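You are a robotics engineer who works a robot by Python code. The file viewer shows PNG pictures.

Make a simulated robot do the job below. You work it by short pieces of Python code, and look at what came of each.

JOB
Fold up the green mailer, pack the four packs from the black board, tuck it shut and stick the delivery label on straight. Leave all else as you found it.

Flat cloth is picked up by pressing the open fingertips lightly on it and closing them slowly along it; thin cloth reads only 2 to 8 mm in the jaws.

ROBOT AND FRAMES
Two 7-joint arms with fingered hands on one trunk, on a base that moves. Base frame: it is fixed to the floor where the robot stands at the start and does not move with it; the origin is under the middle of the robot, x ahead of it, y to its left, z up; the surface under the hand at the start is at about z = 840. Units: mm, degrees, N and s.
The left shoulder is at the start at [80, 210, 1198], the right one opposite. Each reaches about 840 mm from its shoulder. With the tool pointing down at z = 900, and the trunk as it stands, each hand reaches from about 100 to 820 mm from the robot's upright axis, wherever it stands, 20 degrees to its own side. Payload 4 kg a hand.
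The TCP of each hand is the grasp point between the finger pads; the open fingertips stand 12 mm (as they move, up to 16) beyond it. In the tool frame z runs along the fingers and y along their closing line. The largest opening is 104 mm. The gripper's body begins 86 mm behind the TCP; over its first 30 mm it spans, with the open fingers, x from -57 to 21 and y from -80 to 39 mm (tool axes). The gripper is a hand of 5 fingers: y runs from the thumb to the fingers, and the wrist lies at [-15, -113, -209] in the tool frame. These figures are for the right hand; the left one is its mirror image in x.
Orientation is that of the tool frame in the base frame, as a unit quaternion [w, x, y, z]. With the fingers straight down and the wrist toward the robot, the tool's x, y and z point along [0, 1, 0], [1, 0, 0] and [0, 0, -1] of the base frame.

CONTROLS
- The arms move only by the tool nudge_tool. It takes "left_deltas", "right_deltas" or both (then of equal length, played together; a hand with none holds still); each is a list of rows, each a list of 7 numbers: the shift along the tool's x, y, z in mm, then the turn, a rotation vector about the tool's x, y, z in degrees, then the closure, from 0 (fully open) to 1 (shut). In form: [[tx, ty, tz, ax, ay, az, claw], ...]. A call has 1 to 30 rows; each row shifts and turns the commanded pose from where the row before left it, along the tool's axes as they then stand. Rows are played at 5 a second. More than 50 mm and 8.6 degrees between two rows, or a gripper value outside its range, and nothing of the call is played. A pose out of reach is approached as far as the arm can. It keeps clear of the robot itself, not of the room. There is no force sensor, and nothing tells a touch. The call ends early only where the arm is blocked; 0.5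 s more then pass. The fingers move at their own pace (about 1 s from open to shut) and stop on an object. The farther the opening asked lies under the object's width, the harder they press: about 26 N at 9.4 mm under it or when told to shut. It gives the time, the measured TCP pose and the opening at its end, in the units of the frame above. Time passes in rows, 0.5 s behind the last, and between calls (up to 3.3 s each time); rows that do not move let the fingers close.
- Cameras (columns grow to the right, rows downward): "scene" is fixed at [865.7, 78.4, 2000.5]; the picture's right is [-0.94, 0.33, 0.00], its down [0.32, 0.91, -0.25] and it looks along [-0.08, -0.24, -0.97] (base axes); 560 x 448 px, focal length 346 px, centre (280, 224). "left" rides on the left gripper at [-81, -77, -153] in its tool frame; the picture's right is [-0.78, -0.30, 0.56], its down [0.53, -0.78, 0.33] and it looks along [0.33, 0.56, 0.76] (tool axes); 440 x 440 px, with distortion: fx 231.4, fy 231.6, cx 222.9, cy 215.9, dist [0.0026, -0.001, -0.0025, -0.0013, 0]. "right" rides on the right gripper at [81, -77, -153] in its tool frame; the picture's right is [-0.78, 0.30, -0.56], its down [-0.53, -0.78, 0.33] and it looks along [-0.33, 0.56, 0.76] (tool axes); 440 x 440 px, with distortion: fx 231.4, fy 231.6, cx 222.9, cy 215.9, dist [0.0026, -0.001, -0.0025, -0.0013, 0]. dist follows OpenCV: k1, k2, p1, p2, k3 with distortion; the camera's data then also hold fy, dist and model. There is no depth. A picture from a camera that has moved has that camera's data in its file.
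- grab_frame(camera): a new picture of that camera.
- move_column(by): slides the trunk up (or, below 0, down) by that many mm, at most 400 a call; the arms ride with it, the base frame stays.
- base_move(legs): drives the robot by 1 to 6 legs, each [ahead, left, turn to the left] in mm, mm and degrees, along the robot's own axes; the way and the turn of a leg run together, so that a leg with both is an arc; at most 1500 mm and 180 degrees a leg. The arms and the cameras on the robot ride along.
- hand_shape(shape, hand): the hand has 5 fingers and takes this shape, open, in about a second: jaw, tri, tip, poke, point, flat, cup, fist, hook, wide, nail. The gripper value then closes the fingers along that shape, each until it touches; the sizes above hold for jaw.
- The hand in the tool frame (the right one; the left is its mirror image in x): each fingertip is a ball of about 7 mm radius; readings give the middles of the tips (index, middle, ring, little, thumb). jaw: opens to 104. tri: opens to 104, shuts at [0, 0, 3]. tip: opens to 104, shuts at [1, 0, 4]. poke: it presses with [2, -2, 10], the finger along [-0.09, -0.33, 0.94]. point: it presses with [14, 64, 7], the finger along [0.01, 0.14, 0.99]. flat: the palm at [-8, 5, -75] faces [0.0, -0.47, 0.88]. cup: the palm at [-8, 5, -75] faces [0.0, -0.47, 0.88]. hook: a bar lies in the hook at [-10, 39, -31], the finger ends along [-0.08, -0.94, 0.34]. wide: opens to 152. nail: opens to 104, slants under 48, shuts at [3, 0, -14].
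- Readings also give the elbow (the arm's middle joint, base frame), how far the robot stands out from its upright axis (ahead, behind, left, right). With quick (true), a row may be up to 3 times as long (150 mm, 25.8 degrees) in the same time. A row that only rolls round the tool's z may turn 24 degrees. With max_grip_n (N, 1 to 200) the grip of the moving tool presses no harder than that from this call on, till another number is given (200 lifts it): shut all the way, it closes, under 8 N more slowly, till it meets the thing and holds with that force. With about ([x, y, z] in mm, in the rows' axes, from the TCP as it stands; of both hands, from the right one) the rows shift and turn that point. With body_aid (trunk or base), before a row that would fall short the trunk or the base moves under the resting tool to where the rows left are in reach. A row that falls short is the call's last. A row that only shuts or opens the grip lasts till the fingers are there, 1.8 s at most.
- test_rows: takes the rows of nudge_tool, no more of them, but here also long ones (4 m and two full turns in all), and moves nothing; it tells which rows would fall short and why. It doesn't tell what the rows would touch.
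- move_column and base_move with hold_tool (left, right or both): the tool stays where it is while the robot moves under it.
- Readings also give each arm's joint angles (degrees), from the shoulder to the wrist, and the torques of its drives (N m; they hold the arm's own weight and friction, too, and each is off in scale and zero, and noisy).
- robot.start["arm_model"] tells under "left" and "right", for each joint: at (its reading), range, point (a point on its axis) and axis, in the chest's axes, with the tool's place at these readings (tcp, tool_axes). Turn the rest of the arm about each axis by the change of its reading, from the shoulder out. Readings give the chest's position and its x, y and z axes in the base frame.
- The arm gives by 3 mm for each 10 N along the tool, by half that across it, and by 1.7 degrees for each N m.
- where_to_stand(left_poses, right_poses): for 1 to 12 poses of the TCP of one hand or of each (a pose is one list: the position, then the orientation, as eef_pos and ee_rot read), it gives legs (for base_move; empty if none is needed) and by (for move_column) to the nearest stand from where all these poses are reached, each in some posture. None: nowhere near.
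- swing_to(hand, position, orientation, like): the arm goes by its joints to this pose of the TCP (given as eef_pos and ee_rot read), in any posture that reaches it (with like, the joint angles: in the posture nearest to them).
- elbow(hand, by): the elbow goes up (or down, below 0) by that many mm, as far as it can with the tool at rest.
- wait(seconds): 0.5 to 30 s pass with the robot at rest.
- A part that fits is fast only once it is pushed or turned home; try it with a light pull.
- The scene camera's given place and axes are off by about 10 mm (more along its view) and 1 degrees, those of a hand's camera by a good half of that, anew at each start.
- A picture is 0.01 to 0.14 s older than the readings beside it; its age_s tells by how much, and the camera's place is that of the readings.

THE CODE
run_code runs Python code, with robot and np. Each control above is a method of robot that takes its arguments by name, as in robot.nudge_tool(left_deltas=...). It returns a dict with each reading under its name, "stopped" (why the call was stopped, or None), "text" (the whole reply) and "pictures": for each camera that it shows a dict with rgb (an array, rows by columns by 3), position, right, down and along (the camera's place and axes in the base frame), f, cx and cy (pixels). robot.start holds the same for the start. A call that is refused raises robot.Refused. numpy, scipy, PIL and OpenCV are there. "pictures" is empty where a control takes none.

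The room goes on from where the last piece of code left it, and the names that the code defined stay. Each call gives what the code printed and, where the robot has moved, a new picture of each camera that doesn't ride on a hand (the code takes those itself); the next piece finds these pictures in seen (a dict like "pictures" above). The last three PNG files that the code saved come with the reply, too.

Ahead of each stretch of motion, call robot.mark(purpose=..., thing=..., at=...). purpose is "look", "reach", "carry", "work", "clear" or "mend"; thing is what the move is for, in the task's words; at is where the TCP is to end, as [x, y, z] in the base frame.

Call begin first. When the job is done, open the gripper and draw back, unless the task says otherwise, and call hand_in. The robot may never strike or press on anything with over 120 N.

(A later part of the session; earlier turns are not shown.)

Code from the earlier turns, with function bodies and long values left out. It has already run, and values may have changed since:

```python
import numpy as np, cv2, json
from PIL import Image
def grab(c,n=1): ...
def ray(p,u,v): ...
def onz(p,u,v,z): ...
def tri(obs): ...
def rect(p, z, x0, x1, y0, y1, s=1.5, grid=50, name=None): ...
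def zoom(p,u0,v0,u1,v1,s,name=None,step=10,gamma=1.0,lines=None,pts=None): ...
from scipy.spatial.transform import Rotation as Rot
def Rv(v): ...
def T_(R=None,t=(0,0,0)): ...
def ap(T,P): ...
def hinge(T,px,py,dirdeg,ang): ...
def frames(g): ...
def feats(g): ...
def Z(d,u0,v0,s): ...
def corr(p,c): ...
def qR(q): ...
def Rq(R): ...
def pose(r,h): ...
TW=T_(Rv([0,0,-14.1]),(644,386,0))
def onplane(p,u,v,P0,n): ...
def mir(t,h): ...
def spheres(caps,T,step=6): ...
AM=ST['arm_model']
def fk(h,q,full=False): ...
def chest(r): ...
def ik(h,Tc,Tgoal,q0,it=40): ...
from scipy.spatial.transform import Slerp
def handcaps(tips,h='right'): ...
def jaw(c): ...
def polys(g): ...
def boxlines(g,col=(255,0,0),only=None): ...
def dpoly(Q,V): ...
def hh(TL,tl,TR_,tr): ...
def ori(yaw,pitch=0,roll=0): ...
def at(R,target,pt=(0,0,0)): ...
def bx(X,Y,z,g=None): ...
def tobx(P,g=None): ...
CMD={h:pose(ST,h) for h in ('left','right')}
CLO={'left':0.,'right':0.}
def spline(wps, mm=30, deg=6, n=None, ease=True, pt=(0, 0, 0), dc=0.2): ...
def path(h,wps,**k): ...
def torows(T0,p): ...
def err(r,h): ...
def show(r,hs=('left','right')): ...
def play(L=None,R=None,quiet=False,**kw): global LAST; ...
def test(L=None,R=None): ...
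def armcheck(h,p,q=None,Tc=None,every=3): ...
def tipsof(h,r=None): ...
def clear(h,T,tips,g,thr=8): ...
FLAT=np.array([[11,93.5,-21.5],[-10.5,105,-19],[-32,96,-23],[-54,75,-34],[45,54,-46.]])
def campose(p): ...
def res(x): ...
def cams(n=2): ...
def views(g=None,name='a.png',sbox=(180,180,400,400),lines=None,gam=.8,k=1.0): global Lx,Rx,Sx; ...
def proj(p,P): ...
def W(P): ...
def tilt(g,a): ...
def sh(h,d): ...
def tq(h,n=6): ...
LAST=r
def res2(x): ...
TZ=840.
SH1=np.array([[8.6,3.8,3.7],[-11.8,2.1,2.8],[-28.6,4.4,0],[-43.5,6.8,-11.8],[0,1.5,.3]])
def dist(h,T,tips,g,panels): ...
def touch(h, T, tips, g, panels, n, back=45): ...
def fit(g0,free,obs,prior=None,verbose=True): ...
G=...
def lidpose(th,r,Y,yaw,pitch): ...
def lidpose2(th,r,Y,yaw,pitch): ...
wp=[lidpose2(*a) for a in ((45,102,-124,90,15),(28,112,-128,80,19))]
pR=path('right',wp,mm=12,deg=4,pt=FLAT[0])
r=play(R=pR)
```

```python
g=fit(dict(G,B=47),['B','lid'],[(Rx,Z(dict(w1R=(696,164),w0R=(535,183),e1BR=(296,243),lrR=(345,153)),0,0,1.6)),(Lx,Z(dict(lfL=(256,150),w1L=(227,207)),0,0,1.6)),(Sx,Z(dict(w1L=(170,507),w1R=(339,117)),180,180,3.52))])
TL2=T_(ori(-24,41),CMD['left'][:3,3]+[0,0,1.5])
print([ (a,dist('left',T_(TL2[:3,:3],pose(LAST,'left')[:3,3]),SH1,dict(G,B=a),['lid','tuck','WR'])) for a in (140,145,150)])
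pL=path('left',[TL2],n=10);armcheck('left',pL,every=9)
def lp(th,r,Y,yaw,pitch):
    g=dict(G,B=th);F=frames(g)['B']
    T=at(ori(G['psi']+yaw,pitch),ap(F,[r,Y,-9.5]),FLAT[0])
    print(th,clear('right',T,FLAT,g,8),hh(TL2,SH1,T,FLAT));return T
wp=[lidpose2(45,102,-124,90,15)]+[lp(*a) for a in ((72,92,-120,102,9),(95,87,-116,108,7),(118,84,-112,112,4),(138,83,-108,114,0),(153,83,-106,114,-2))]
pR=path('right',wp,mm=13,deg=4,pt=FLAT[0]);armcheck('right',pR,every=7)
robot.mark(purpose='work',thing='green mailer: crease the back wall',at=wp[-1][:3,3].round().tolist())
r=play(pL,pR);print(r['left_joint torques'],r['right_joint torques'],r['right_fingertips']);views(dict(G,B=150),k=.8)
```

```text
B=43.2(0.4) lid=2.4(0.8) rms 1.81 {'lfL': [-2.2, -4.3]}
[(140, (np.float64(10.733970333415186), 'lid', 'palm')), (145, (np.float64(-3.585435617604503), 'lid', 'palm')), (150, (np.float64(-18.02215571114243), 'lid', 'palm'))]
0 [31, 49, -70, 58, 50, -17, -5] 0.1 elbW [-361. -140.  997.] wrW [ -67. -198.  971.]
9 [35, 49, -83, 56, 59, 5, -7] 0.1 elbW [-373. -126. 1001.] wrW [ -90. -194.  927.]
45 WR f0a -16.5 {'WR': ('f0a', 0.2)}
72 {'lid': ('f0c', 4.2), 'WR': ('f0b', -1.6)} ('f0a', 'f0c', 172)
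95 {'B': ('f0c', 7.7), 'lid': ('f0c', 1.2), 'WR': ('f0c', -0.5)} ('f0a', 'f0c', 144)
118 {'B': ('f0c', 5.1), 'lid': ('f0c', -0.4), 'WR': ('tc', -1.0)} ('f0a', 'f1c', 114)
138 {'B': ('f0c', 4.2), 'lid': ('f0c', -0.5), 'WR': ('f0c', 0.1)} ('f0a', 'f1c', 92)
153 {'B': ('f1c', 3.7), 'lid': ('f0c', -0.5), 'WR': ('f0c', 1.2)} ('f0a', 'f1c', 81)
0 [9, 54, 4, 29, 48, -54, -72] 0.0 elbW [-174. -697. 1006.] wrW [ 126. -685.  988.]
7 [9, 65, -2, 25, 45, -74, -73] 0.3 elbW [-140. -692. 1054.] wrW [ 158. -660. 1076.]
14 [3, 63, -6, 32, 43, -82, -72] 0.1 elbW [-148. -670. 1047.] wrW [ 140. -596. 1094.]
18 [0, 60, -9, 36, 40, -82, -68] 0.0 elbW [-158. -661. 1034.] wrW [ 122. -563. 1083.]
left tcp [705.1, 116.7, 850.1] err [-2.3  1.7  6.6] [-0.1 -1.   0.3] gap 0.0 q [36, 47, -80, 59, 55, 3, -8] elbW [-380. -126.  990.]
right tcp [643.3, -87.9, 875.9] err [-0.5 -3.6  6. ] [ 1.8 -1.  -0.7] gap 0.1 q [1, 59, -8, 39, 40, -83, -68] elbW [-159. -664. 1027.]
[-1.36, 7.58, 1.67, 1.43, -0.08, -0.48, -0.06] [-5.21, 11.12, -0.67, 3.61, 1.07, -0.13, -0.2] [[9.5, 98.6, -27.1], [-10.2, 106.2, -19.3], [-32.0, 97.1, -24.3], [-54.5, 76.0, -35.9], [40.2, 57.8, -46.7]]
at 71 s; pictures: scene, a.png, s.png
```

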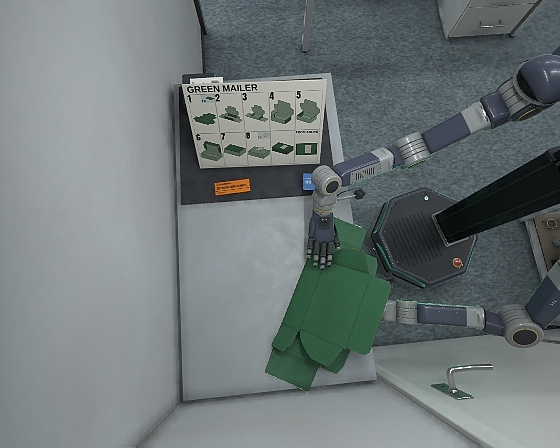

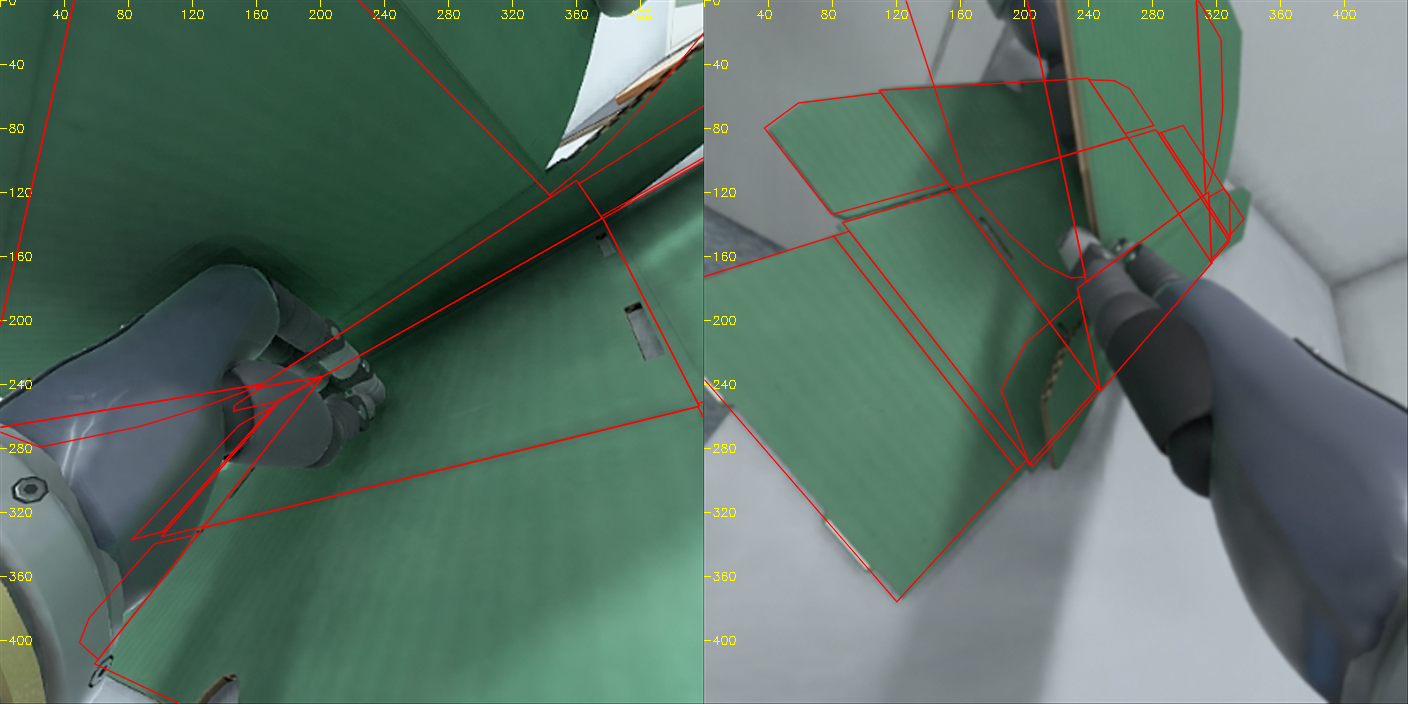

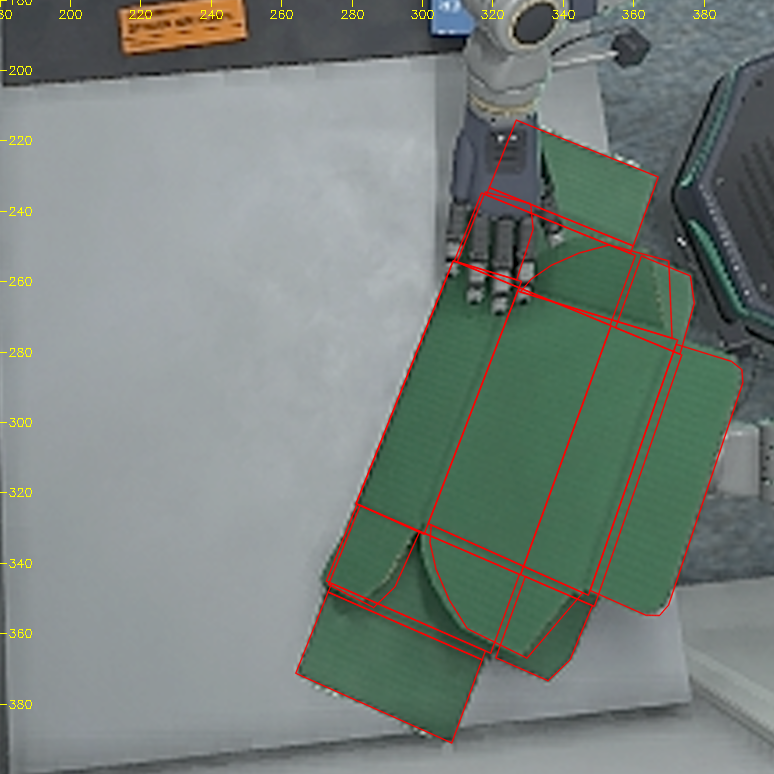

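```python
g=fit(dict(G,B=140),['B','lid','BR'],[(Rx,Z(dict(e1BR=(338,400)),0,0,1.6)),(Lx,Z(dict(lrR=(546,170)),0,0,1.6)),(Sx,Z(dict(w1L=(521,658),w1R=(657,262)),180,180,3.52))],prior=dict(BR=3))
print(dist('left',pose(LAST,'left'),SH1,g,['lid','tuck','WR']),dist('right',pose(LAST,'right'),tipsof('right'),g,['lid','B','WR']))
print(tobx(ap(pose(LAST,'right'),LAST['right_fingertips'])).round())
Image.fromarray(np.hstack([zoom(Lx,80,60,440,330,2.4,None,40,gamma=.55),zoom(Rx,130,40,390,310,2.4,None,40,gamma=.7)])).save('a.png')
```

```text
B=140.2(0.8) lid=11.9(2.5) BR=-10.9(0.9) rms 2.58 {'lrR': [-5.1, 1.1], 'w1R': [2.2, -1.4]}
(np.float64(-5.875054898468079), 'lid', 'palm') (np.float64(-2.647700231544718), 'lid', 'f0c')
[[  13. -104.   63.]
 [  28.  -89.   55.]
 [  52.  -89.   60.]
 [  81.  -99.   72.]
 [   1. -154.   82.]]
at 71 s; pictures: a.png
```

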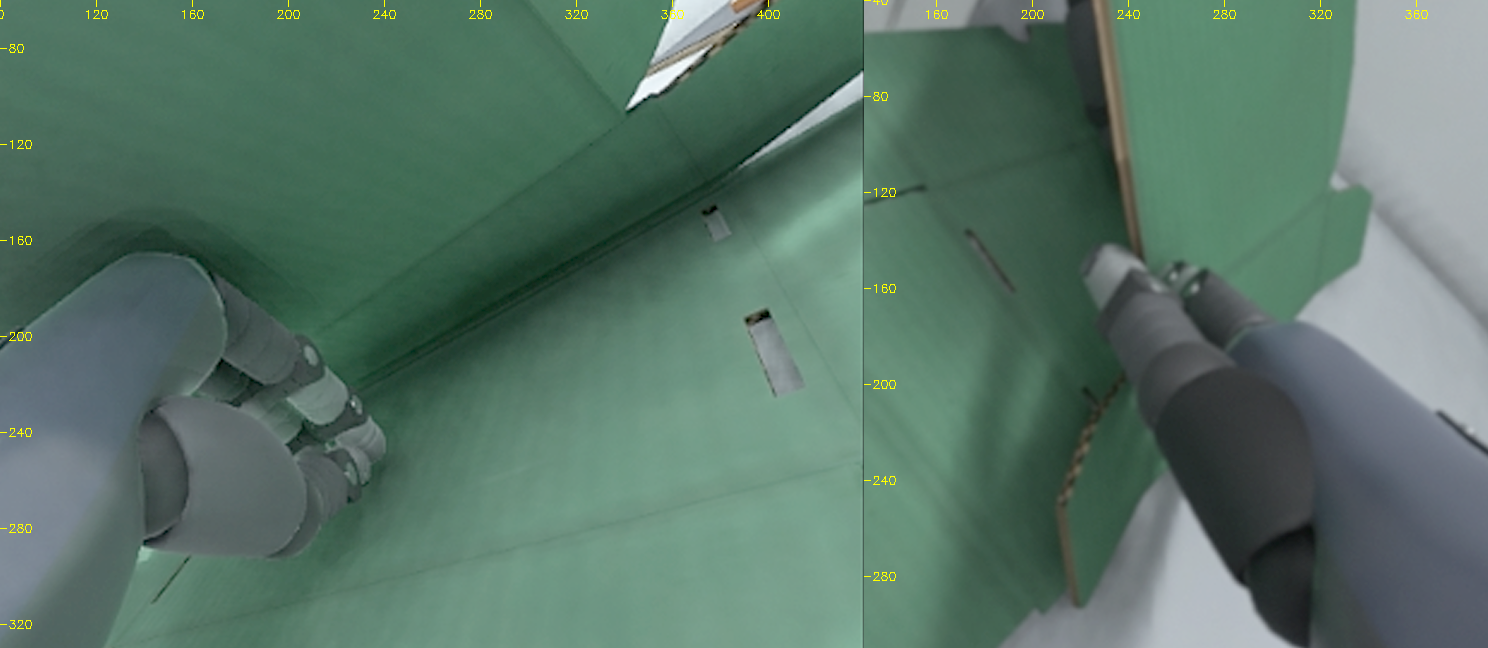

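```python
def bv(X,Y,z,g=None): return Rv([0,0,(g or G)['psi']])@np.array([X,Y,z],float)
Tprev=CMD['right'].copy()
pR=path('right',[sh('right',bv(-6,0,-13)),sh('right',bv(-10,0,-27))],mm=7)
r=play(R=pR);print(r['left_joint torques'],r['right_joint torques'],tobx(ap(pose(r,'right'),r['right_fingertips'])).round());views(dict(G,B=158,lid=-10),k=.8)
```

```text
right tcp [643.3, -82.8, 859.3] err [ 6.9 -5.2 16.4] [ 5.6 -2.3 -1.9] gap 0.1 q [2, 55, -6, 40, 43, -80, -69] elbW [-174. -663. 1011.]
[-2.61, 7.83, 1.24, 2.99, -0.09, -0.33, -0.05] [-10.85, 1.64, -5.0, -1.82, -0.58, -1.74, -0.76] [[  10. -101.   57.]
 [  28.  -86.   48.]
 [  51.  -87.   51.]
 [  80.  -98.   61.]
 [   1. -151.   70.]]
at 73 s; pictures: scene, a.png, s.png
```

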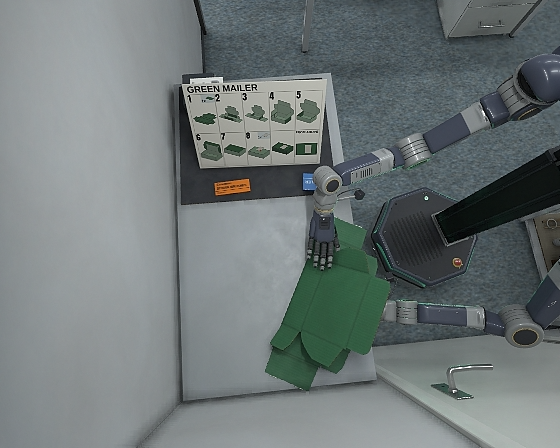

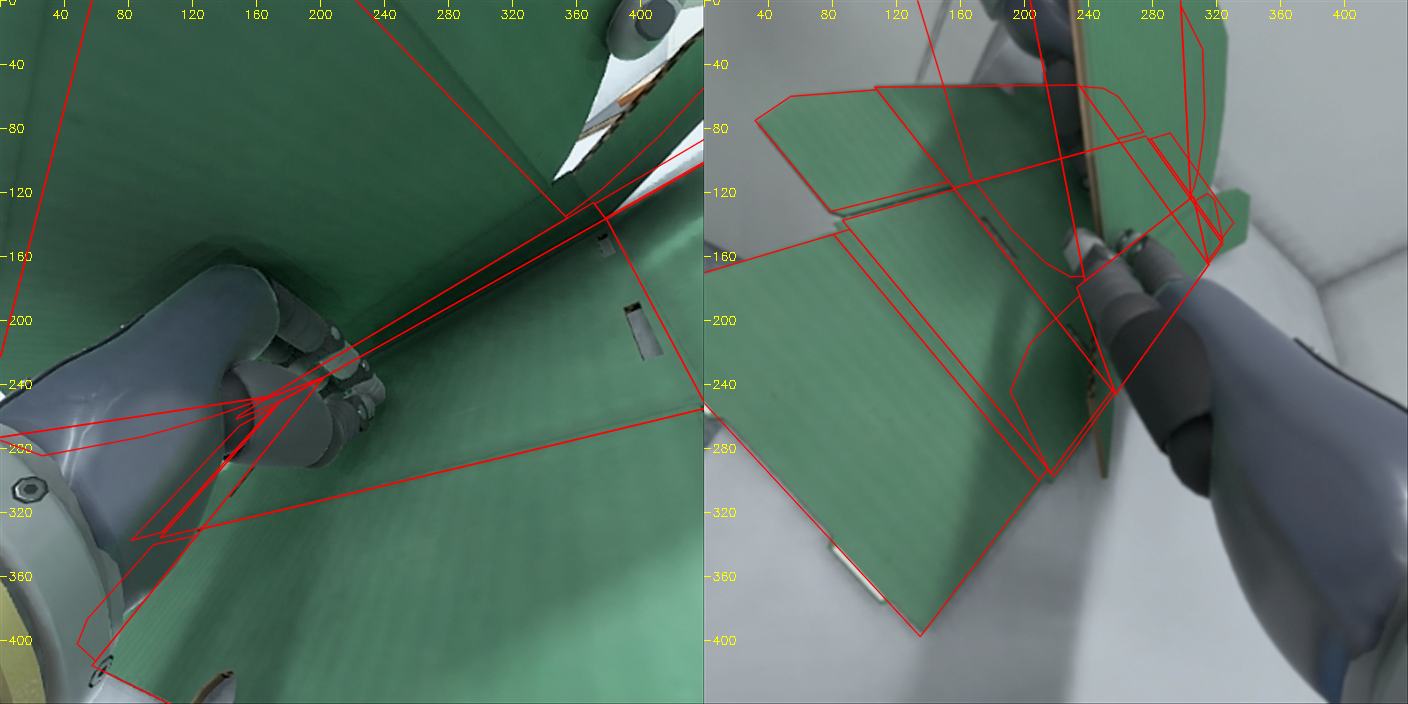

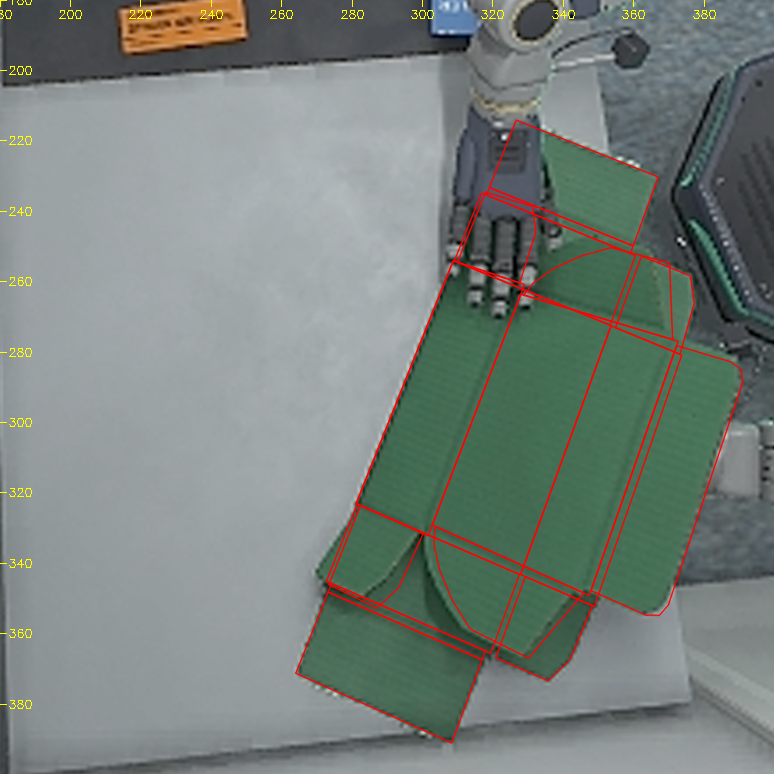

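```python
wp=[Tprev]+[lp(*a) for a in ((135,85,-114,114,0),(115,86,-119,112,4),(92,88,-120,108,7),(70,92,-121,102,9))]+[lidpose2(52,100,-124,92,14)]
pR=path('right',wp,mm=14,deg=4,pt=FLAT[0])
r=play(R=pR);print(r['right_joint torques']);views(dict(G,B=52),k=.8)
```

```text
135 {'B': ('f0c', 5.9), 'lid': ('f0c', 0.2), 'WR': ('f0c', -0.5)} ('f0a', 'f1c', 98)
115 {'B': ('f0c', 6.8), 'lid': ('f0c', 3.4), 'WR': ('f0c', -0.5)} ('f0a', 'f1c', 122)
92 {'lid': ('f0c', 4.2), 'WR': ('f0c', -0.5)} ('f0a', 'f0c', 151)
70 {'lid': ('f0c', 5.0), 'WR': ('f0a', -2.2)} ('f0a', 'f0c', 175)
52 WR f0a -14.3 {'WR': ('f0a', 0.2)}
right tcp [715.0, -177.8, 863.5] err [ 0.2 -0.3  0.6] [ 0.  -0.1 -0.1] gap 0.1 q [10, 60, 2, 28, 46, -66, -72] elbW [-154. -698. 1030.]
[-0.15, 15.49, 0.33, 6.61, 0.83, 0.33, -0.03]
at 76 s; pictures: scene, a.png, s.png
```

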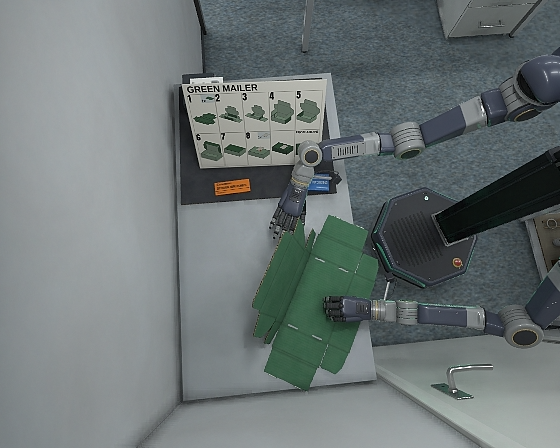

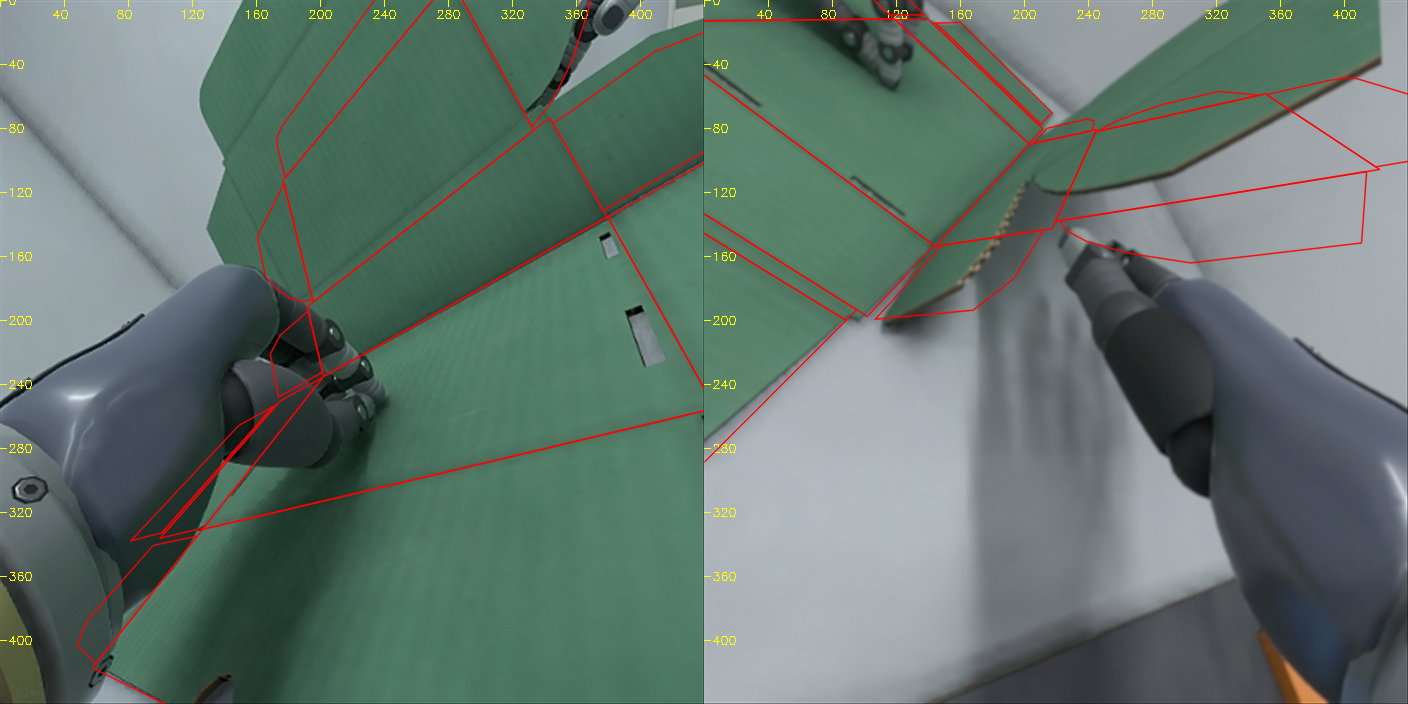

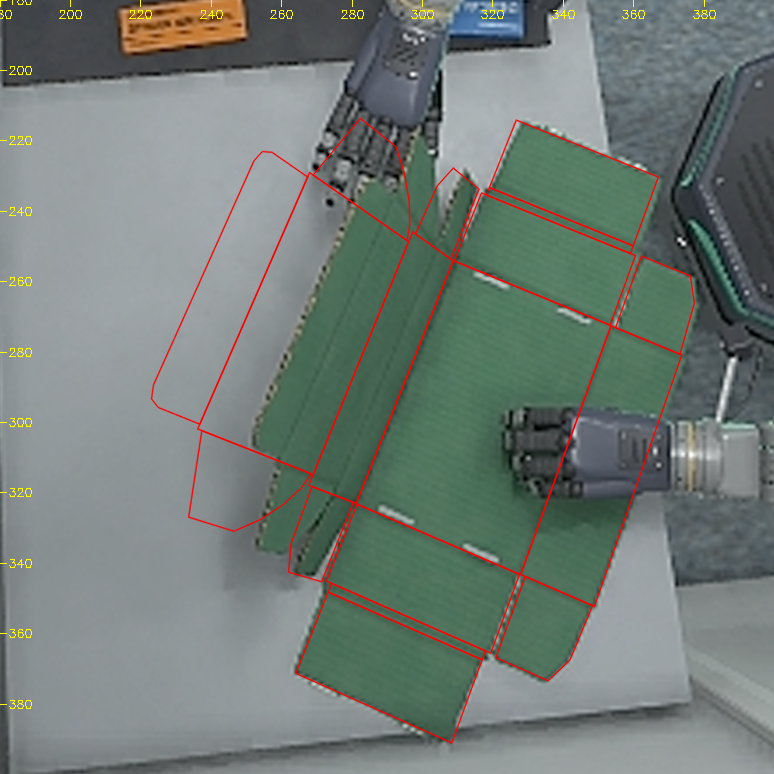

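```python
G=fit(dict(G,B=70,BR=-8,BL=-8),['X','Y','psi','B','lid','BR','BL'],[(Rx,Z(dict(w1R=(676,60),w0R=(470,173),e1BR=(258,283),e0BR=(180,325),slotBR=(174,196),slotFR=(30,85)),0,0,1.6)),(Lx,Z(dict(lfL=(222,163),w1L=(207,228),lrR=(525,110),slotBR=(608,246),slotFR=(645,337)),0,0,1.6)),
 (Sx,Z(dict(w1L=(257,548),w1R=(418,133),slotBR=(491,280),slotFR=(574,314),slotBL=(396,515),slotFL=(481,553),ioBL=(296,674),ioFL=(450,741),e1BL=(297,570)),180,180,3.52))],prior=dict(BR=10,BL=10))
psi=G['psi'];print(W([G['X'],G['Y'],TZ]),{k:W(v)[:2].tolist() for k,v in feats(G).items() if k in ('ftR','e1FR','ioFR','ioFL')})
```

```text
X=726.3(0.4) Y=95.5(0.3) psi=-42.0(0.1) B=67.0(1.5) lid=0.9(2.4) BR=-3.6(0.9) BL=-5.5(2.2) rms 2.68 {'w0R': [-1.2, -7.8], 'slotFR': [-4.7, 0.5], 'lfL': [5.8, -0.1], 'w1L': [-4.8, -0.8], 'lrR': [-1.9, 5.3], 'w1R': [-1.7, -0.3], 'e1BL': [-0.7, 1.8]}
[ 150.6 -261.7  840. ] {'ioFL': [213.7, 15.1], 'ioFR': [-43.2, -469.3], 'e1FR': [-59.0, -370.8], 'ftR': [-39.1, -297.7]}
at 76 s; pictures: none, as the robot has not moved
```

```python
G.update(lid=0,BR=-4,BL=-4)
def segd(a,b,c,d):
    s=np.linspace(0,1,15)[:,None];P=a+(b-a)*s;Q=c+(d-c)*s
    return np.linalg.norm(P[:,None]-Q[None],axis=-1).min()
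RRh=ori(psi+104,20);TRh=T_(RRh,bx(24,-40,3))
TRh0=T_(RRh,bx(24,-40,11))
print(clear('right',TRh0,SH1,dict(G,F=146),25));armcheck('right',[(TRh,1)])
cL=0.4;thL=np.array([0.3,-38.5,3.3]);JL=jaw(cL);JL[:,2]-=2.3;JL[4]=mir(thL,'left')
def fpose(th,r,Y,yaw,pitch,back=30):
    g=dict(G,F=th);F=frames(g)['F'];n=F[:3,2]
    T=at(ori(G['psi']+yaw,pitch),ap(F,[r,-Y,-9]),thL)
    T,k,nm,s=touch('left',T,JL,g,['F'],n,back=back)
    print(th,nm,s,tobx(ap(T,thL)).round(),clear('left',T,JL,g,10),hh(T,JL,TRh0,SH1));return T
wpF=[fpose(*a) for a in ((0,60,-100,28,50),(22,60,-98,28,50),(45,58,-80,26,48),(70,56,-45,22,46),(95,55,-10,18,44),(120,55,12,15,42),(142,55,18,15,40))]
armcheck('left',[(T,0) for T in wpF],every=2)
print(tobx(CMD['right'][:3,3]),tobx(ap(CMD['right'],FLAT)).round())
```

```text
{'base': ('f0c', -0.1), 'B': ('f3c', 15.1), 'WR': ('wr', 20.7), 'table': ('f0c', 1.8)}
0 [-11, 64, 4, 13, 54, -49, -80] 12.5 elbW [-166. -606. 1050.] wrW [ 107. -487. 1003.]
0 tb -18.4 [-140. -100.  -25.] {'F': ('tb', 0.2), 'FR': ('tb', 5.2)} ('f0c', 'f0b', 103)
22 tb -7.0 [-142.  -98.   10.] {'F': ('tb', 0.3), 'FR': ('tb', 8.6)} ('f0c', 'palm', 98)
45 tc -1.4 [-128.  -80.   36.] {'F': ('tc', 0.2)} ('f0c', 'palm', 77)
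70 tc -1.1 [-109.  -45.   51.] {'F': ('tc', 0.1)} ('f0c', 'palm', 57)
95 tc -1.3 [-86. -10.  58.] {'F': ('tc', 0.3)} ('f0c', 'palm', 51)
120 tc -1.3 [-61.  12.  55.] {'F': ('tc', 0.3)} ('f0c', 'palm', 51)
142 tc -1.3 [-43.  18.  44.] {'F': ('tc', 0.3)} ('f0c', 'f1a', 48)
0 [84, 9, -100, 86, 39, 3, -29] 0.0 elbW [-531. -260.  903.] wrW [-231. -270.  894.]
2 [52, 11, -62, 93, 29, -14, -19] 0.0 elbW [-502. -260.  901.] wrW [-208. -251.  962.]
4 [45, 42, -70, 76, 53, -12, -14] 0.2 elbW [-421. -133.  970.] wrW [-126. -181.  998.]
6 [35, 69, -100, 59, 82, 6, -5] 0.2 elbW [-337.  -83. 1093.] wrW [ -65. -168.  999.]
[ 174.26587611 -210.46825593   22.93606223] [[ 160. -125.   66.]
 [ 182. -113.   67.]
 [ 203. -122.   68.]
 [ 226. -144.   74.]
 [ 128. -171.   81.]]
at 76 s; pictures: none, as the robot has not moved
```

```python
Tc0=chest(LAST);print(LAST['chest position'],LAST['robot x, y, heading'],LAST['stands out'])
HANDLE=(ap(TW,[-135,-52,1050]),ap(TW,[-255,-48,1050]))
def armsim(h,Ts,Tc,q=None,Tc_from=None):
    q=np.array(q if q is not None else LAST[h+'_joint angles'],float);out=[]
    if Tc_from is not None:
        for s in np.linspace(0,1,6)[1:]:
            Ti=T_(Slerp([0,1],Rot.from_matrix([Tc_from[:3,:3],Tc[:3,:3]]))(s).as_matrix(),Tc_from[:3,3]*(1-s)+Tc[:3,3]*s);q,e,p=ik(h,Ti,CMD[h],q)
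    p_=spline([(CMD[h],0)]+[(T,0) for T in Ts],mm=25,deg=6,ease=False)
    rg=np.array(AM[h]['range']);worst=dict(e=0,lim=99,hand=999,wall=999,elbz=9999)
    for T,c in p_:
        q,e,p=ik(h,Tc,T,q)
        worst['e']=max(worst['e'],e);m=np.minimum(q-rg[:,0],rg[:,1]-q);
        if m.min()<worst['lim']: worst['lim']=m.min();worst['j']=int(m.argmin())+1
        worst['hand']=min(worst['hand'],segd(p[3],p[5],*HANDLE)-55,segd(p[1],p[3],*HANDLE)-60);worst['wall']=min(worst['wall'],-W(p[3])[1]-55)
        if W(p[3])[0]>-60: worst['elbz']=min(worst['elbz'],p[3][2]-TZ)
    return {k:round(float(v)) for k,v in worst.items()},np.round(q).astype(int).tolist(),W(p[3]).round()
Rside=[TRh,T_(ori(psi+90,10),bx(0,-200,120)),T_(ori(psi+90,0),bx(0,-70,90)),T_(ori(psi+90,0),bx(0,-115,30))]
for dx,dy,hd,dz in ((107,-27,0,0),(130,-30,0,0),(130,-30,0,60),(130,0,-6,0),(150,-40,0,80),(150,-10,-6,80)):
    Tc=T_(Rv([0,0,hd]),Tc0[:3,3]+[dx,dy,dz])
    print((dx,dy,hd,dz),'L',armsim('left',[at(ori(psi+28,48),bx(-150,-90,70),thL)]+wpF,Tc,Tc_from=Tc0),'\n    R',armsim('right',Rside,Tc,Tc_from=Tc0))
```

```text
[1.7, -0.7, 1197.7] [-4.3, 7.6, 0.3] [809.0, 270.0, 430.0, 371.0]
(107, -27, 0, 0) L ({'e': 0, 'lim': 1, 'hand': -21, 'wall': -6, 'elbz': 9999, 'j': 1}, [59, 62, -104, 86, -32, -7, 96], array([-334.,  -49., 1060.])) 
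    R ({'e': 0, 'lim': 23, 'hand': 388, 'wall': 555, 'elbz': 9999, 'j': 6}, [-14, 36, -11, 77, 21, -78, -21], array([-148., -645.,  944.]))
(130, -30, 0, 0) L ({'e': 0, 'lim': 0, 'hand': -32, 'wall': -20, 'elbz': 9999, 'j': 3}, [62, 65, -110, 91, -47, -11, 114], array([-322.,  -35., 1080.])) 
    R ({'e': 0, 'lim': 21, 'hand': 388, 'wall': 557, 'elbz': 9999, 'j': 6}, [-14, 33, -12, 83, 19, -80, -19], array([-139., -648.,  935.]))
(130, -30, 0, 60) L ({'e': 9, 'lim': 0, 'hand': -8, 'wall': 3, 'elbz': 9999, 'j': 3}, [63, 53, -108, 82, 92, 7, -37], array([-335.,  -66., 1082.])) 
    R ({'e': 0, 'lim': 32, 'hand': 388, 'wall': 567, 'elbz': 9999, 'j': 6}, [-16, 28, -11, 77, 19, -70, -22], array([-160., -656.,  984.]))
(130, 0, -6, 0) L ({'e': 19, 'lim': 0, 'hand': -33, 'wall': -59, 'elbz': 9999, 'j': 3}, [65, 72, -118, 96, -50, -22, 123], array([-2.870e+02, -1.000e+00,  1.114e+03])) 
    R ({'e': 0, 'lim': 21, 'hand': 388, 'wall': 548, 'elbz': 9999, 'j': 6}, [-16, 35, -12, 79, 22, -79, -23], array([-153., -636.,  941.]))
(150, -40, 0, 80) L ({'e': 25, 'lim': 0, 'hand': -2, 'wall': 0, 'elbz': 9999, 'j': 3}, [65, 55, -115, 83, 83, 13, -26], array([-321.,  -61., 1114.])) 
    R ({'e': 0, 'lim': 36, 'hand': 388, 'wall': 577, 'elbz': 9999, 'j': 6}, [-17, 24, -11, 78, 17, -67, -21], array([-155., -668.,  996.]))
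(150, -10, -6, 80) L ({'e': 47, 'lim': 0, 'hand': -13, 'wall': -29, 'elbz': 9999, 'j': 3}, [71, 57, -120, 88, 99, 18, -41], array([-303.,  -32., 1121.])) 
    R ({'e': 0, 'lim': 35, 'hand': 388, 'wall': 565, 'elbz': 9999, 'j': 6}, [-19, 26, -11, 75, 20, -67, -25], array([-170., -652., 1001.]))
at 76 s; pictures: none, as the robot has not moved
```

```python
WJ=np.array([.65,.65,.65,.8,1,1,1])
def ik(h,Tc,Tgoal,q0,it=40):
    q=np.array(q0,float);Tg=np.linalg.inv(Tc)@Tgoal;rg=np.array(AM[h]['range'])
    for k in range(it):
        T,p,a=fk(h,q,True)
        e=np.r_[Tg[:3,3]-T[:3,3],Rot.from_matrix(Tg[:3,:3]@T[:3,:3].T).as_rotvec()*200]
        if np.linalg.norm(e)<0.3: break
        J=np.vstack([np.cross(a,T[:3,3]-p).T,a.T*200]);w=WJ.copy()
        for _ in range(3):
            dq=np.degrees(w*((J*w).T@np.linalg.solve((J*w)@(J*w).T+50*np.eye(6),e)))
            bad=((q+dq<rg[:,0]+1)&(dq<0))|((q+dq>rg[:,1]-1)&(dq>0))
            if not (bad&(w>0.1)).any(): break
            w[bad]=0.02
        dq*=min(1,10/np.abs(dq).max()); q=np.clip(q+dq,rg[:,0],rg[:,1])
    return q,np.linalg.norm(e),ap(Tc,p)
wpF=[fpose(*a) for a in ((0,60,-100,28,42),(22,60,-98,28,42),(45,58,-80,28,40),(70,56,-45,26,38),(95,55,-12,24,36),(120,55,10,22,35),(142,55,16,22,34))]
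for dx,dy,hd,dz in ((90,-80,0,0),(110,-110,0,0),(110,-110,0,50),(120,-140,0,30),(110,-110,8,30),(130,-160,10,30)):
    Tc=T_(Rv([0,0,hd]),Tc0[:3,3]+[dx,dy,dz])
    print((dx,dy,hd,dz),'L',armsim('left',[at(ori(psi+28,42),bx(-150,-90,70),thL)]+wpF,Tc,Tc_from=Tc0),'\n    R',armsim('right',Rside,Tc,Tc_from=Tc0))
```

```text
0 tb -25.0 [-140. -100.  -32.] {'F': ('tb', 0.2), 'FR': ('tb', 4.7)} ('f0c', 'f0c', 95)
22 tb -10.7 [-143.  -98.    6.] {'F': ('tb', 0.2), 'FR': ('tb', 9.3)} ('f0c', 'palm', 95)
45 tc -3.3 [-130.  -80.   34.] {'F': ('tc', 0.1)} ('f0c', 'palm', 73)
70 tc -1.1 [-109.  -45.   51.] {'F': ('tc', 0.1)} ('f0c', 'palm', 53)
95 tc -1.0 [-85. -12.  58.] {'F': ('tc', 0.0)} ('f0c', 'palm', 50)
120 tc -1.3 [-61.  10.  55.] {'F': ('tc', 0.3)} ('f0c', 'f0a', 55)
142 tc -1.3 [-43.  16.  44.] {'F': ('tc', 0.3)} ('f0c', 'f1a', 50)
(90, -80, 0, 0) L ({'e': 0, 'lim': 1, 'hand': 18, 'wall': 29, 'elbz': 9999, 'j': 1}, [58, 70, -106, 84, -8, -11, 83], array([-328.,  -89., 1101.])) 
    R ({'e': 0, 'lim': 28, 'hand': 388, 'wall': 580, 'elbz': 9999, 'j': 6}, [-20, 43, -12, 67, 19, -73, -16], array([-136., -671.,  964.]))
(110, -110, 0, 0) L ({'e': 0, 'lim': 1, 'hand': 34, 'wall': 45, 'elbz': 9999, 'j': 1}, [64, 73, -110, 86, -24, -8, 100], array([-328., -103., 1116.])) 
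    R ({'e': 0, 'lim': 28, 'hand': 388, 'wall': 594, 'elbz': 9999, 'j': 6}, [-23, 42, -14, 68, 17, -73, -11], array([-116., -687.,  963.]))
(110, -110, 0, 50) L ({'e': 0, 'lim': 0, 'hand': 47, 'wall': 64, 'elbz': 9999, 'j': 1}, [64, 62, -108, 80, -40, -5, 106], array([-334., -123., 1114.])) 
    R ({'e': 0, 'lim': 34, 'hand': 388, 'wall': 601, 'elbz': 9999, 'j': 4}, [-24, 39, -13, 63, 17, -65, -13], array([-129., -694., 1002.]))
(120, -140, 0, 30) L ({'e': 0, 'lim': 1, 'hand': 57, 'wall': 83, 'elbz': 9999, 'j': 1}, [69, 66, -108, 82, 130, 2, -62], array([-339., -139., 1112.])) 
    R ({'e': 0, 'lim': 35, 'hand': 389, 'wall': 611, 'elbz': 9999, 'j': 6}, [-27, 42, -14, 63, 15, -67, -8], array([-109., -706.,  991.]))
(110, -110, 8, 30) L ({'e': 0, 'lim': 3, 'hand': 70, 'wall': 94, 'elbz': 9999, 'j': 1}, [52, 50, -86, 76, 61, -13, -11], array([-357., -161., 1036.])) 
    R ({'e': 0, 'lim': 31, 'hand': 388, 'wall': 592, 'elbz': 9999, 'j': 6}, [-16, 34, -12, 74, 15, -71, -12], array([-121., -687.,  969.]))
(130, -160, 10, 30) L ({'e': 0, 'lim': 8, 'hand': 68, 'wall': 92, 'elbz': 9999, 'j': 1}, [53, 70, -110, 75, 65, 5, 9], array([-332., -150., 1134.])) 
    R ({'e': 0, 'lim': 32, 'hand': 389, 'wall': 612, 'elbz': 173, 'j': 6}, [-20, 35, -13, 73, 11, -70, -4], array([ -91., -709.,  972.]))
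at 76 s; pictures: none, as the robot has not moved
```

```python
Lfront=[at(ori(psi+28,42),bx(-150,-90,70),thL)]+wpF
for dx,dy,hd,dz in ((60,-80,10,0),(60,-80,14,30),(80,-110,14,0),(80,-110,14,40),(100,-130,18,40),(50,-110,14,0),(100,-100,20,40)):
    Tc=T_(Rv([0,0,hd]),Tc0[:3,3]+[dx,dy,dz])
    print((dx,dy,hd,dz),'L',armsim('left',Lfront,Tc,Tc_from=Tc0),'\n    R',armsim('right',Rside,Tc,Tc_from=Tc0))
```

```text
(60, -80, 10, 0) L ({'e': 0, 'lim': 23, 'hand': 72, 'wall': 90, 'elbz': 9999, 'j': 1}, [34, 53, -74, 67, 58, -17, -8], array([-357., -160., 1015.])) 
    R ({'e': 0, 'lim': 26, 'hand': 388, 'wall': 568, 'elbz': 9999, 'j': 6}, [-9, 40, -9, 70, 18, -75, -19], array([-143., -659.,  957.]))
(60, -80, 14, 30) L ({'e': 0, 'lim': 35, 'hand': 71, 'wall': 93, 'elbz': 9999, 'j': 1}, [26, 55, -78, 58, 71, -11, -17], array([-356., -164., 1053.])) 
    R ({'e': 0, 'lim': 29, 'hand': 388, 'wall': 568, 'elbz': 9999, 'j': 6}, [-6, 35, -8, 72, 17, -72, -20], array([-152., -659.,  972.]))
(80, -110, 14, 0) L ({'e': 0, 'lim': 27, 'hand': 69, 'wall': 93, 'elbz': 9999, 'j': 1}, [35, 59, -83, 66, 71, -13, -12], array([-356., -160., 1042.])) 
    R ({'e': 0, 'lim': 25, 'hand': 388, 'wall': 577, 'elbz': 9999, 'j': 6}, [-9, 37, -10, 76, 15, -76, -14], array([-124., -671.,  946.]))
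(80, -110, 14, 40) L ({'e': 0, 'lim': 27, 'hand': 64, 'wall': 96, 'elbz': 9999, 'j': 1}, [34, 60, -92, 61, 96, -5, -33], array([-349., -159., 1088.])) 
    R ({'e': 0, 'lim': 32, 'hand': 388, 'wall': 585, 'elbz': 9999, 'j': 6}, [-10, 34, -9, 72, 15, -70, -16], array([-136., -678.,  978.]))
(100, -130, 18, 40) L ({'e': 0, 'lim': 30, 'hand': 69, 'wall': 89, 'elbz': 9999, 'j': 1}, [29, 72, -112, 61, 75, 8, 8], array([-324., -153., 1154.])) 
    R ({'e': 0, 'lim': 31, 'hand': 388, 'wall': 591, 'elbz': 9999, 'j': 6}, [-8, 30, -10, 78, 12, -72, -12], array([-120., -687.,  968.]))
(50, -110, 14, 0) L ({'e': 0, 'lim': 39, 'hand': 69, 'wall': 99, 'elbz': 9999, 'j': 1}, [29, 64, -85, 57, 91, -10, -27], array([-355., -169., 1063.])) 
    R ({'e': 0, 'lim': 27, 'hand': 388, 'wall': 576, 'elbz': 9999, 'j': 6}, [-8, 41, -9, 68, 17, -74, -17], array([-136., -668.,  960.]))
(100, -100, 20, 40) L ({'e': 0, 'lim': 34, 'hand': 67, 'wall': 97, 'elbz': 9999, 'j': 1}, [26, 58, -87, 61, 80, -6, -21], array([-351., -158., 1077.])) 
    R ({'e': 0, 'lim': 29, 'hand': 388, 'wall': 574, 'elbz': 9999, 'j': 6}, [-3, 26, -8, 84, 14, -74, -16], array([-134., -670.,  959.]))
at 76 s; pictures: none, as the robot has not moved
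```

```python
pR=path('right',[sh('right',bv(-2,-50,8)),at(ori(psi+96,16),bx(140,-222,92),FLAT[0]),at(ori(psi+100,18),bx(45,-190,105),FLAT[0])],mm=26,pt=FLAT[0])
print([clear('right',T,FLAT,G,8) for T,c in pR])
TLa=at(ori(psi+26,38),bx(-135,-55,60),thL)
pL=path('left',[sh('left',[0,0,22]),(TLa,cL)],n=len(pR));print([clear('left',T,jaw(c),G,5) for T,c in pL],hh(TLa,JL,pR[-1][0],FLAT))
robot.mark(purpose='reach',thing='green mailer: front wall (left hand), base (right hand)',at=TRh[:3,3].round().tolist())
r=play(pL,pR)
r=robot.hand_shape(shape='jaw',hand='right');CLO['right']=0.
r=robot.base_move(legs=[[61,-92,12]],hold_tool='both');LAST=r;print(r['stopped'],r['robot x, y, heading'],r['chest position']);show(r)
```

```text
[{}, {}, {}, {}, {'sheet': ('wr', 31.6)}, {'sheet': ('wr', 31.0)}, {'sheet': ('wr', 39.4)}, {}, {}, {}]
[{'base': ('tc', -5.3), 'table': ('tc', -3.4)}, {}, {}, {}, {}, {}, {}, {}, {}, {}] ('f0c', 'f0c', 184)
left tcp [614.0, 137.9, 927.4] err [-2.3  1.   1.1] [-0.1  0.1  0. ] gap 62.0 q [41, 19, -50, 96, 22, -33, -6] elbW [-466. -228.  912.]
right tcp [597.3, -152.6, 897.4] err [-0.9 -1.3  1.7] [-0.1 -0.1 -0.2] gap 0.1 q [13, 38, 0, 70, 51, -85, -64] elbW [-233. -711.  948.]
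None [67.0, -85.2, 12.3] [72.9, -83.8, 1198.6]
left tcp [613.5, 137.7, 926.3] err [-2.8  0.8 -0. ] [-0.1  0.   0.3] gap 63.3 q [50, 18, -58, 100, 42, -37, -26] elbW [-459. -288.  908.]
right tcp [597.9, -152.5, 896.7] err [-0.3 -1.2  1. ] [-0.1 -0.2 -0.1] gap 96.6 q [16, 17, 2, 100, 47, -87, -53] elbW [-207. -740.  908.]
at 83 s; pictures: scene
```

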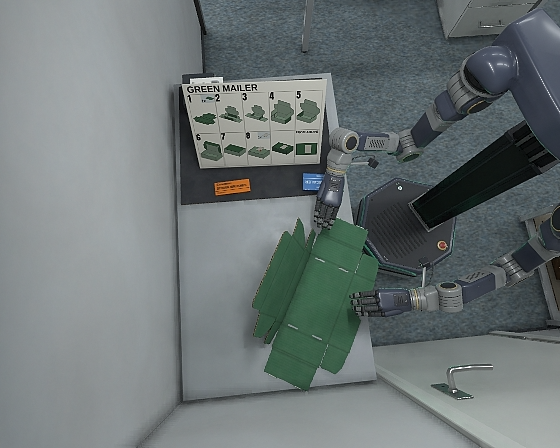

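```python
pR=path('right',[(T_(ori(psi+103,20),bx(22,-170,75)),0.7),(T_(RRh,bx(22,-60,45)),1.0),(T_(RRh,bx(22,-42,24)),1.0)],mm=26)
print([clear('right',T,jaw(c),G,10) for T,c in pR])
R0_=wpF[0][:3,:3];p0=tobx(ap(wpF[0],thL))
pL=path('left',[at(R0_,bx(-178,-105,20),thL),at(R0_,bx(-178,-112,-28),thL)],n=len(pR),pt=thL);print([clear('left',T,JL,G,8) for T,c in pL],min(hh(a[0],JL,b[0],jaw(b[1]))[2] for a,b in zip(pL,pR)))
r=play(pL,pR,max_grip_n=20);print(r['right_joint torques'],r['right_fingertips'],r['left_fingertips']);views(G,k=.8)
```

```text
[{}, {}, {}, {}, {}, {}, {}, {}, {}, {}, {}, {'base': ('tc', 9.5)}]
[{}, {}, {}, {}, {}, {}, {}, {}, {}, {}, {}, {}] 119
left tcp [542.0, 124.9, 838.9] err [-2.6  0.1 -1.3] [-0.  -0.2  0.3] gap 63.3 q [62, -17, -46, 99, 65, -43, -82] elbW [-480. -472.  917.]
right tcp [714.1, 47.5, 867.7] err [-0.4 -2.1  3.7] [ 0.  -0.1  0. ] gap 0.0 q [-4, 41, -6, 58, 45, -57, -50] elbW [-119. -660.  959.]
[0.37, 13.63, 0.84, 6.34, 0.7, 0.61, -0.16] [[7.9, -0.1, 2.4], [-11.0, 5.1, 3.1], [-26.7, 4.2, 1.2], [-42.2, 5.0, -12.1], [-1.5, 3.7, -1.1]] [[-5.9, 38.5, 4.3], [11.5, 37.7, 3.8], [28.3, 38.9, 0.4], [43.5, 43.7, -11.9], [-0.1, -38.8, 3.1]]
at 89 s; pictures: scene, a.png, s.png
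```

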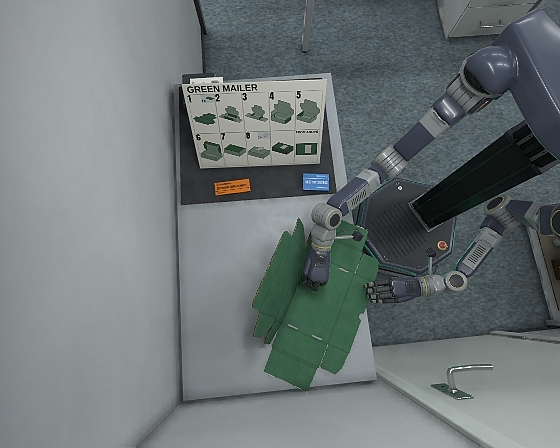

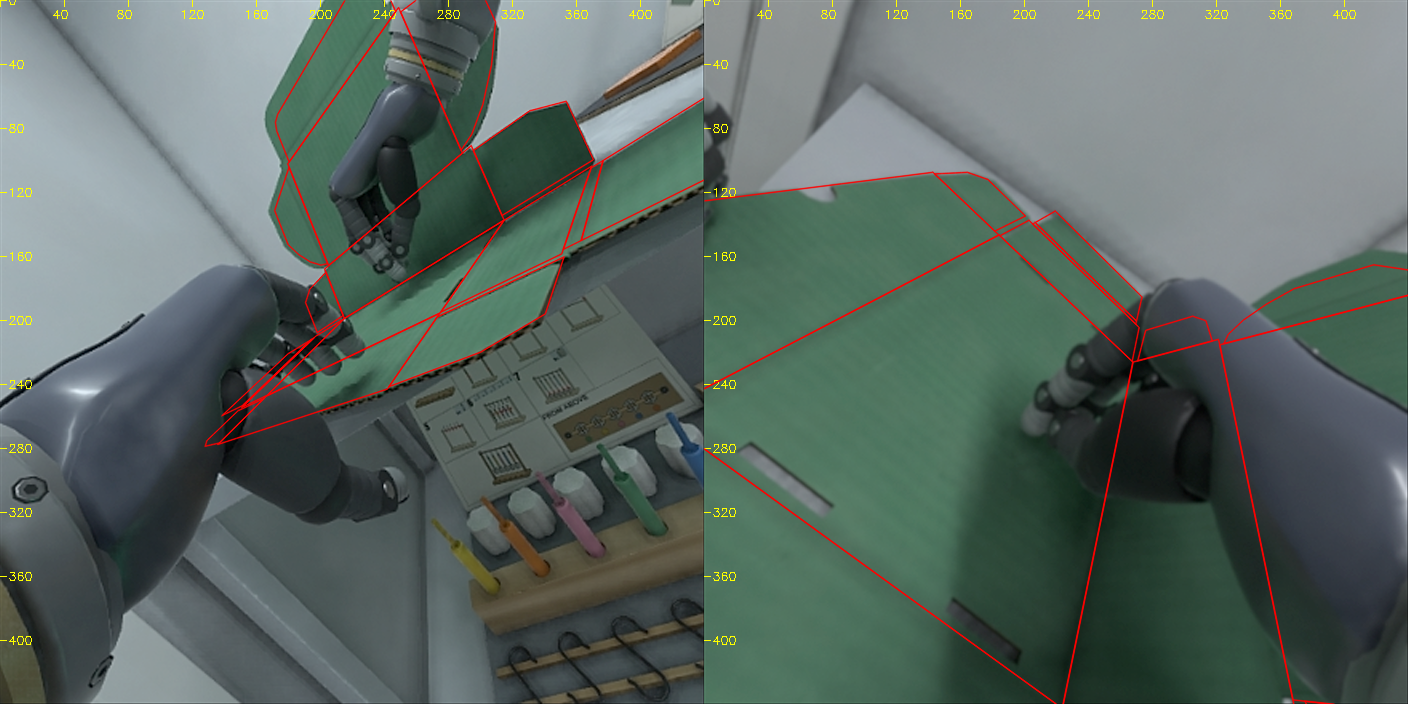

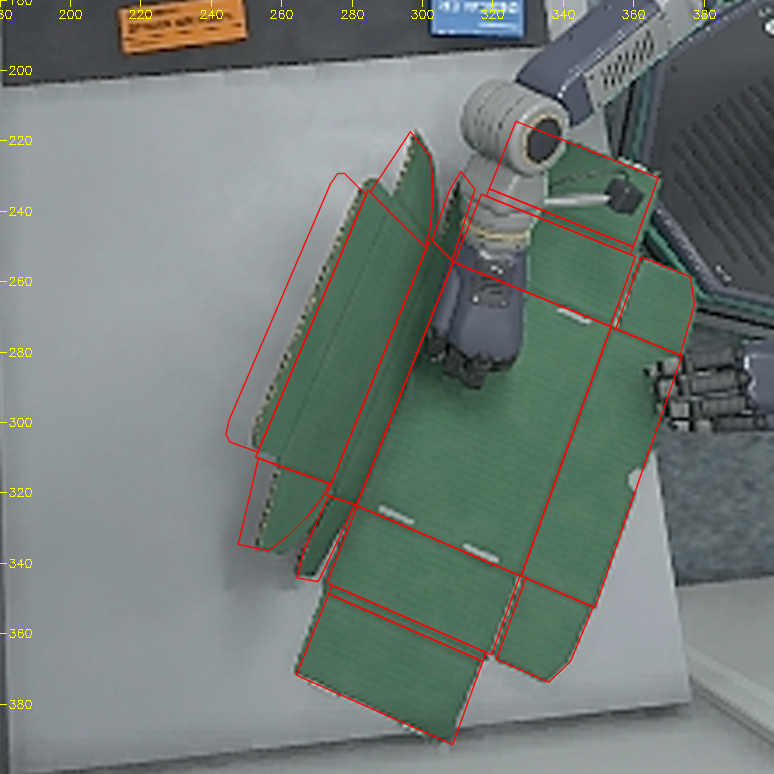

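```python
G.update(B=68,lid=4)
TRh=T_(RRh,bx(22,-40,1.5))
pR=path('right',[TRh],mm=9)
pL=path('left',[at(R0_,bx(-146,-104,-32),thL)],n=len(pR),pt=thL)
robot.mark(purpose='work',thing='green mailer: raise and crease the front wall',at=wpF[-1][:3,3].round().tolist())
r=play(pL,pR);print(r['right_joint torques'])
wp=wpF[:-1]+[fpose(139,55,15,22,34)]
pL=path('left',wp,mm=14,pt=thL);print(len(pL))
r=play(pL);print(r['left_joint torques'],r['left_fingertips']);views(dict(G,F=139),k=.8)
```

```text
left tcp [573.2, 110.3, 835.7] err [-0.6  1.  -0.5] [ 0.  -0.2  0.3] gap 63.3 q [62, -9, -57, 93, 64, -32, -75] elbW [-484. -431.  904.]
right tcp [716.6, 48.8, 853.0] err [ 0.7 -2.2 11.5] [ 0.7 -0.5 -0.1] gap 0.0 q [-5, 41, -5, 54, 46, -54, -54] elbW [-119. -659.  961.]
[0.07, 7.12, -0.65, 1.46, -0.84, -0.01, -0.34]
139 tc -1.3 [-45.  15.  46.] {'F': ('tc', 0.3)} ('f0c', 'f1a', 50)
18
left tcp [729.4, 128.1, 911.7] err [-1.4  1.7  1.6] [-0.1  0.2  0.1] gap 62.5 q [30, 46, -60, 69, 56, -25, -19] elbW [-360. -192.  985.]
[-1.29, 11.6, 5.45, 3.45, 0.01, 0.9, -0.12] [[-5.9, 38.5, 4.3], [11.5, 37.7, 3.8], [28.3, 38.9, 0.4], [43.5, 43.7, -11.9], [-0.7, -37.8, 3.3]]
at 95 s; pictures: scene, a.png, s.png
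```

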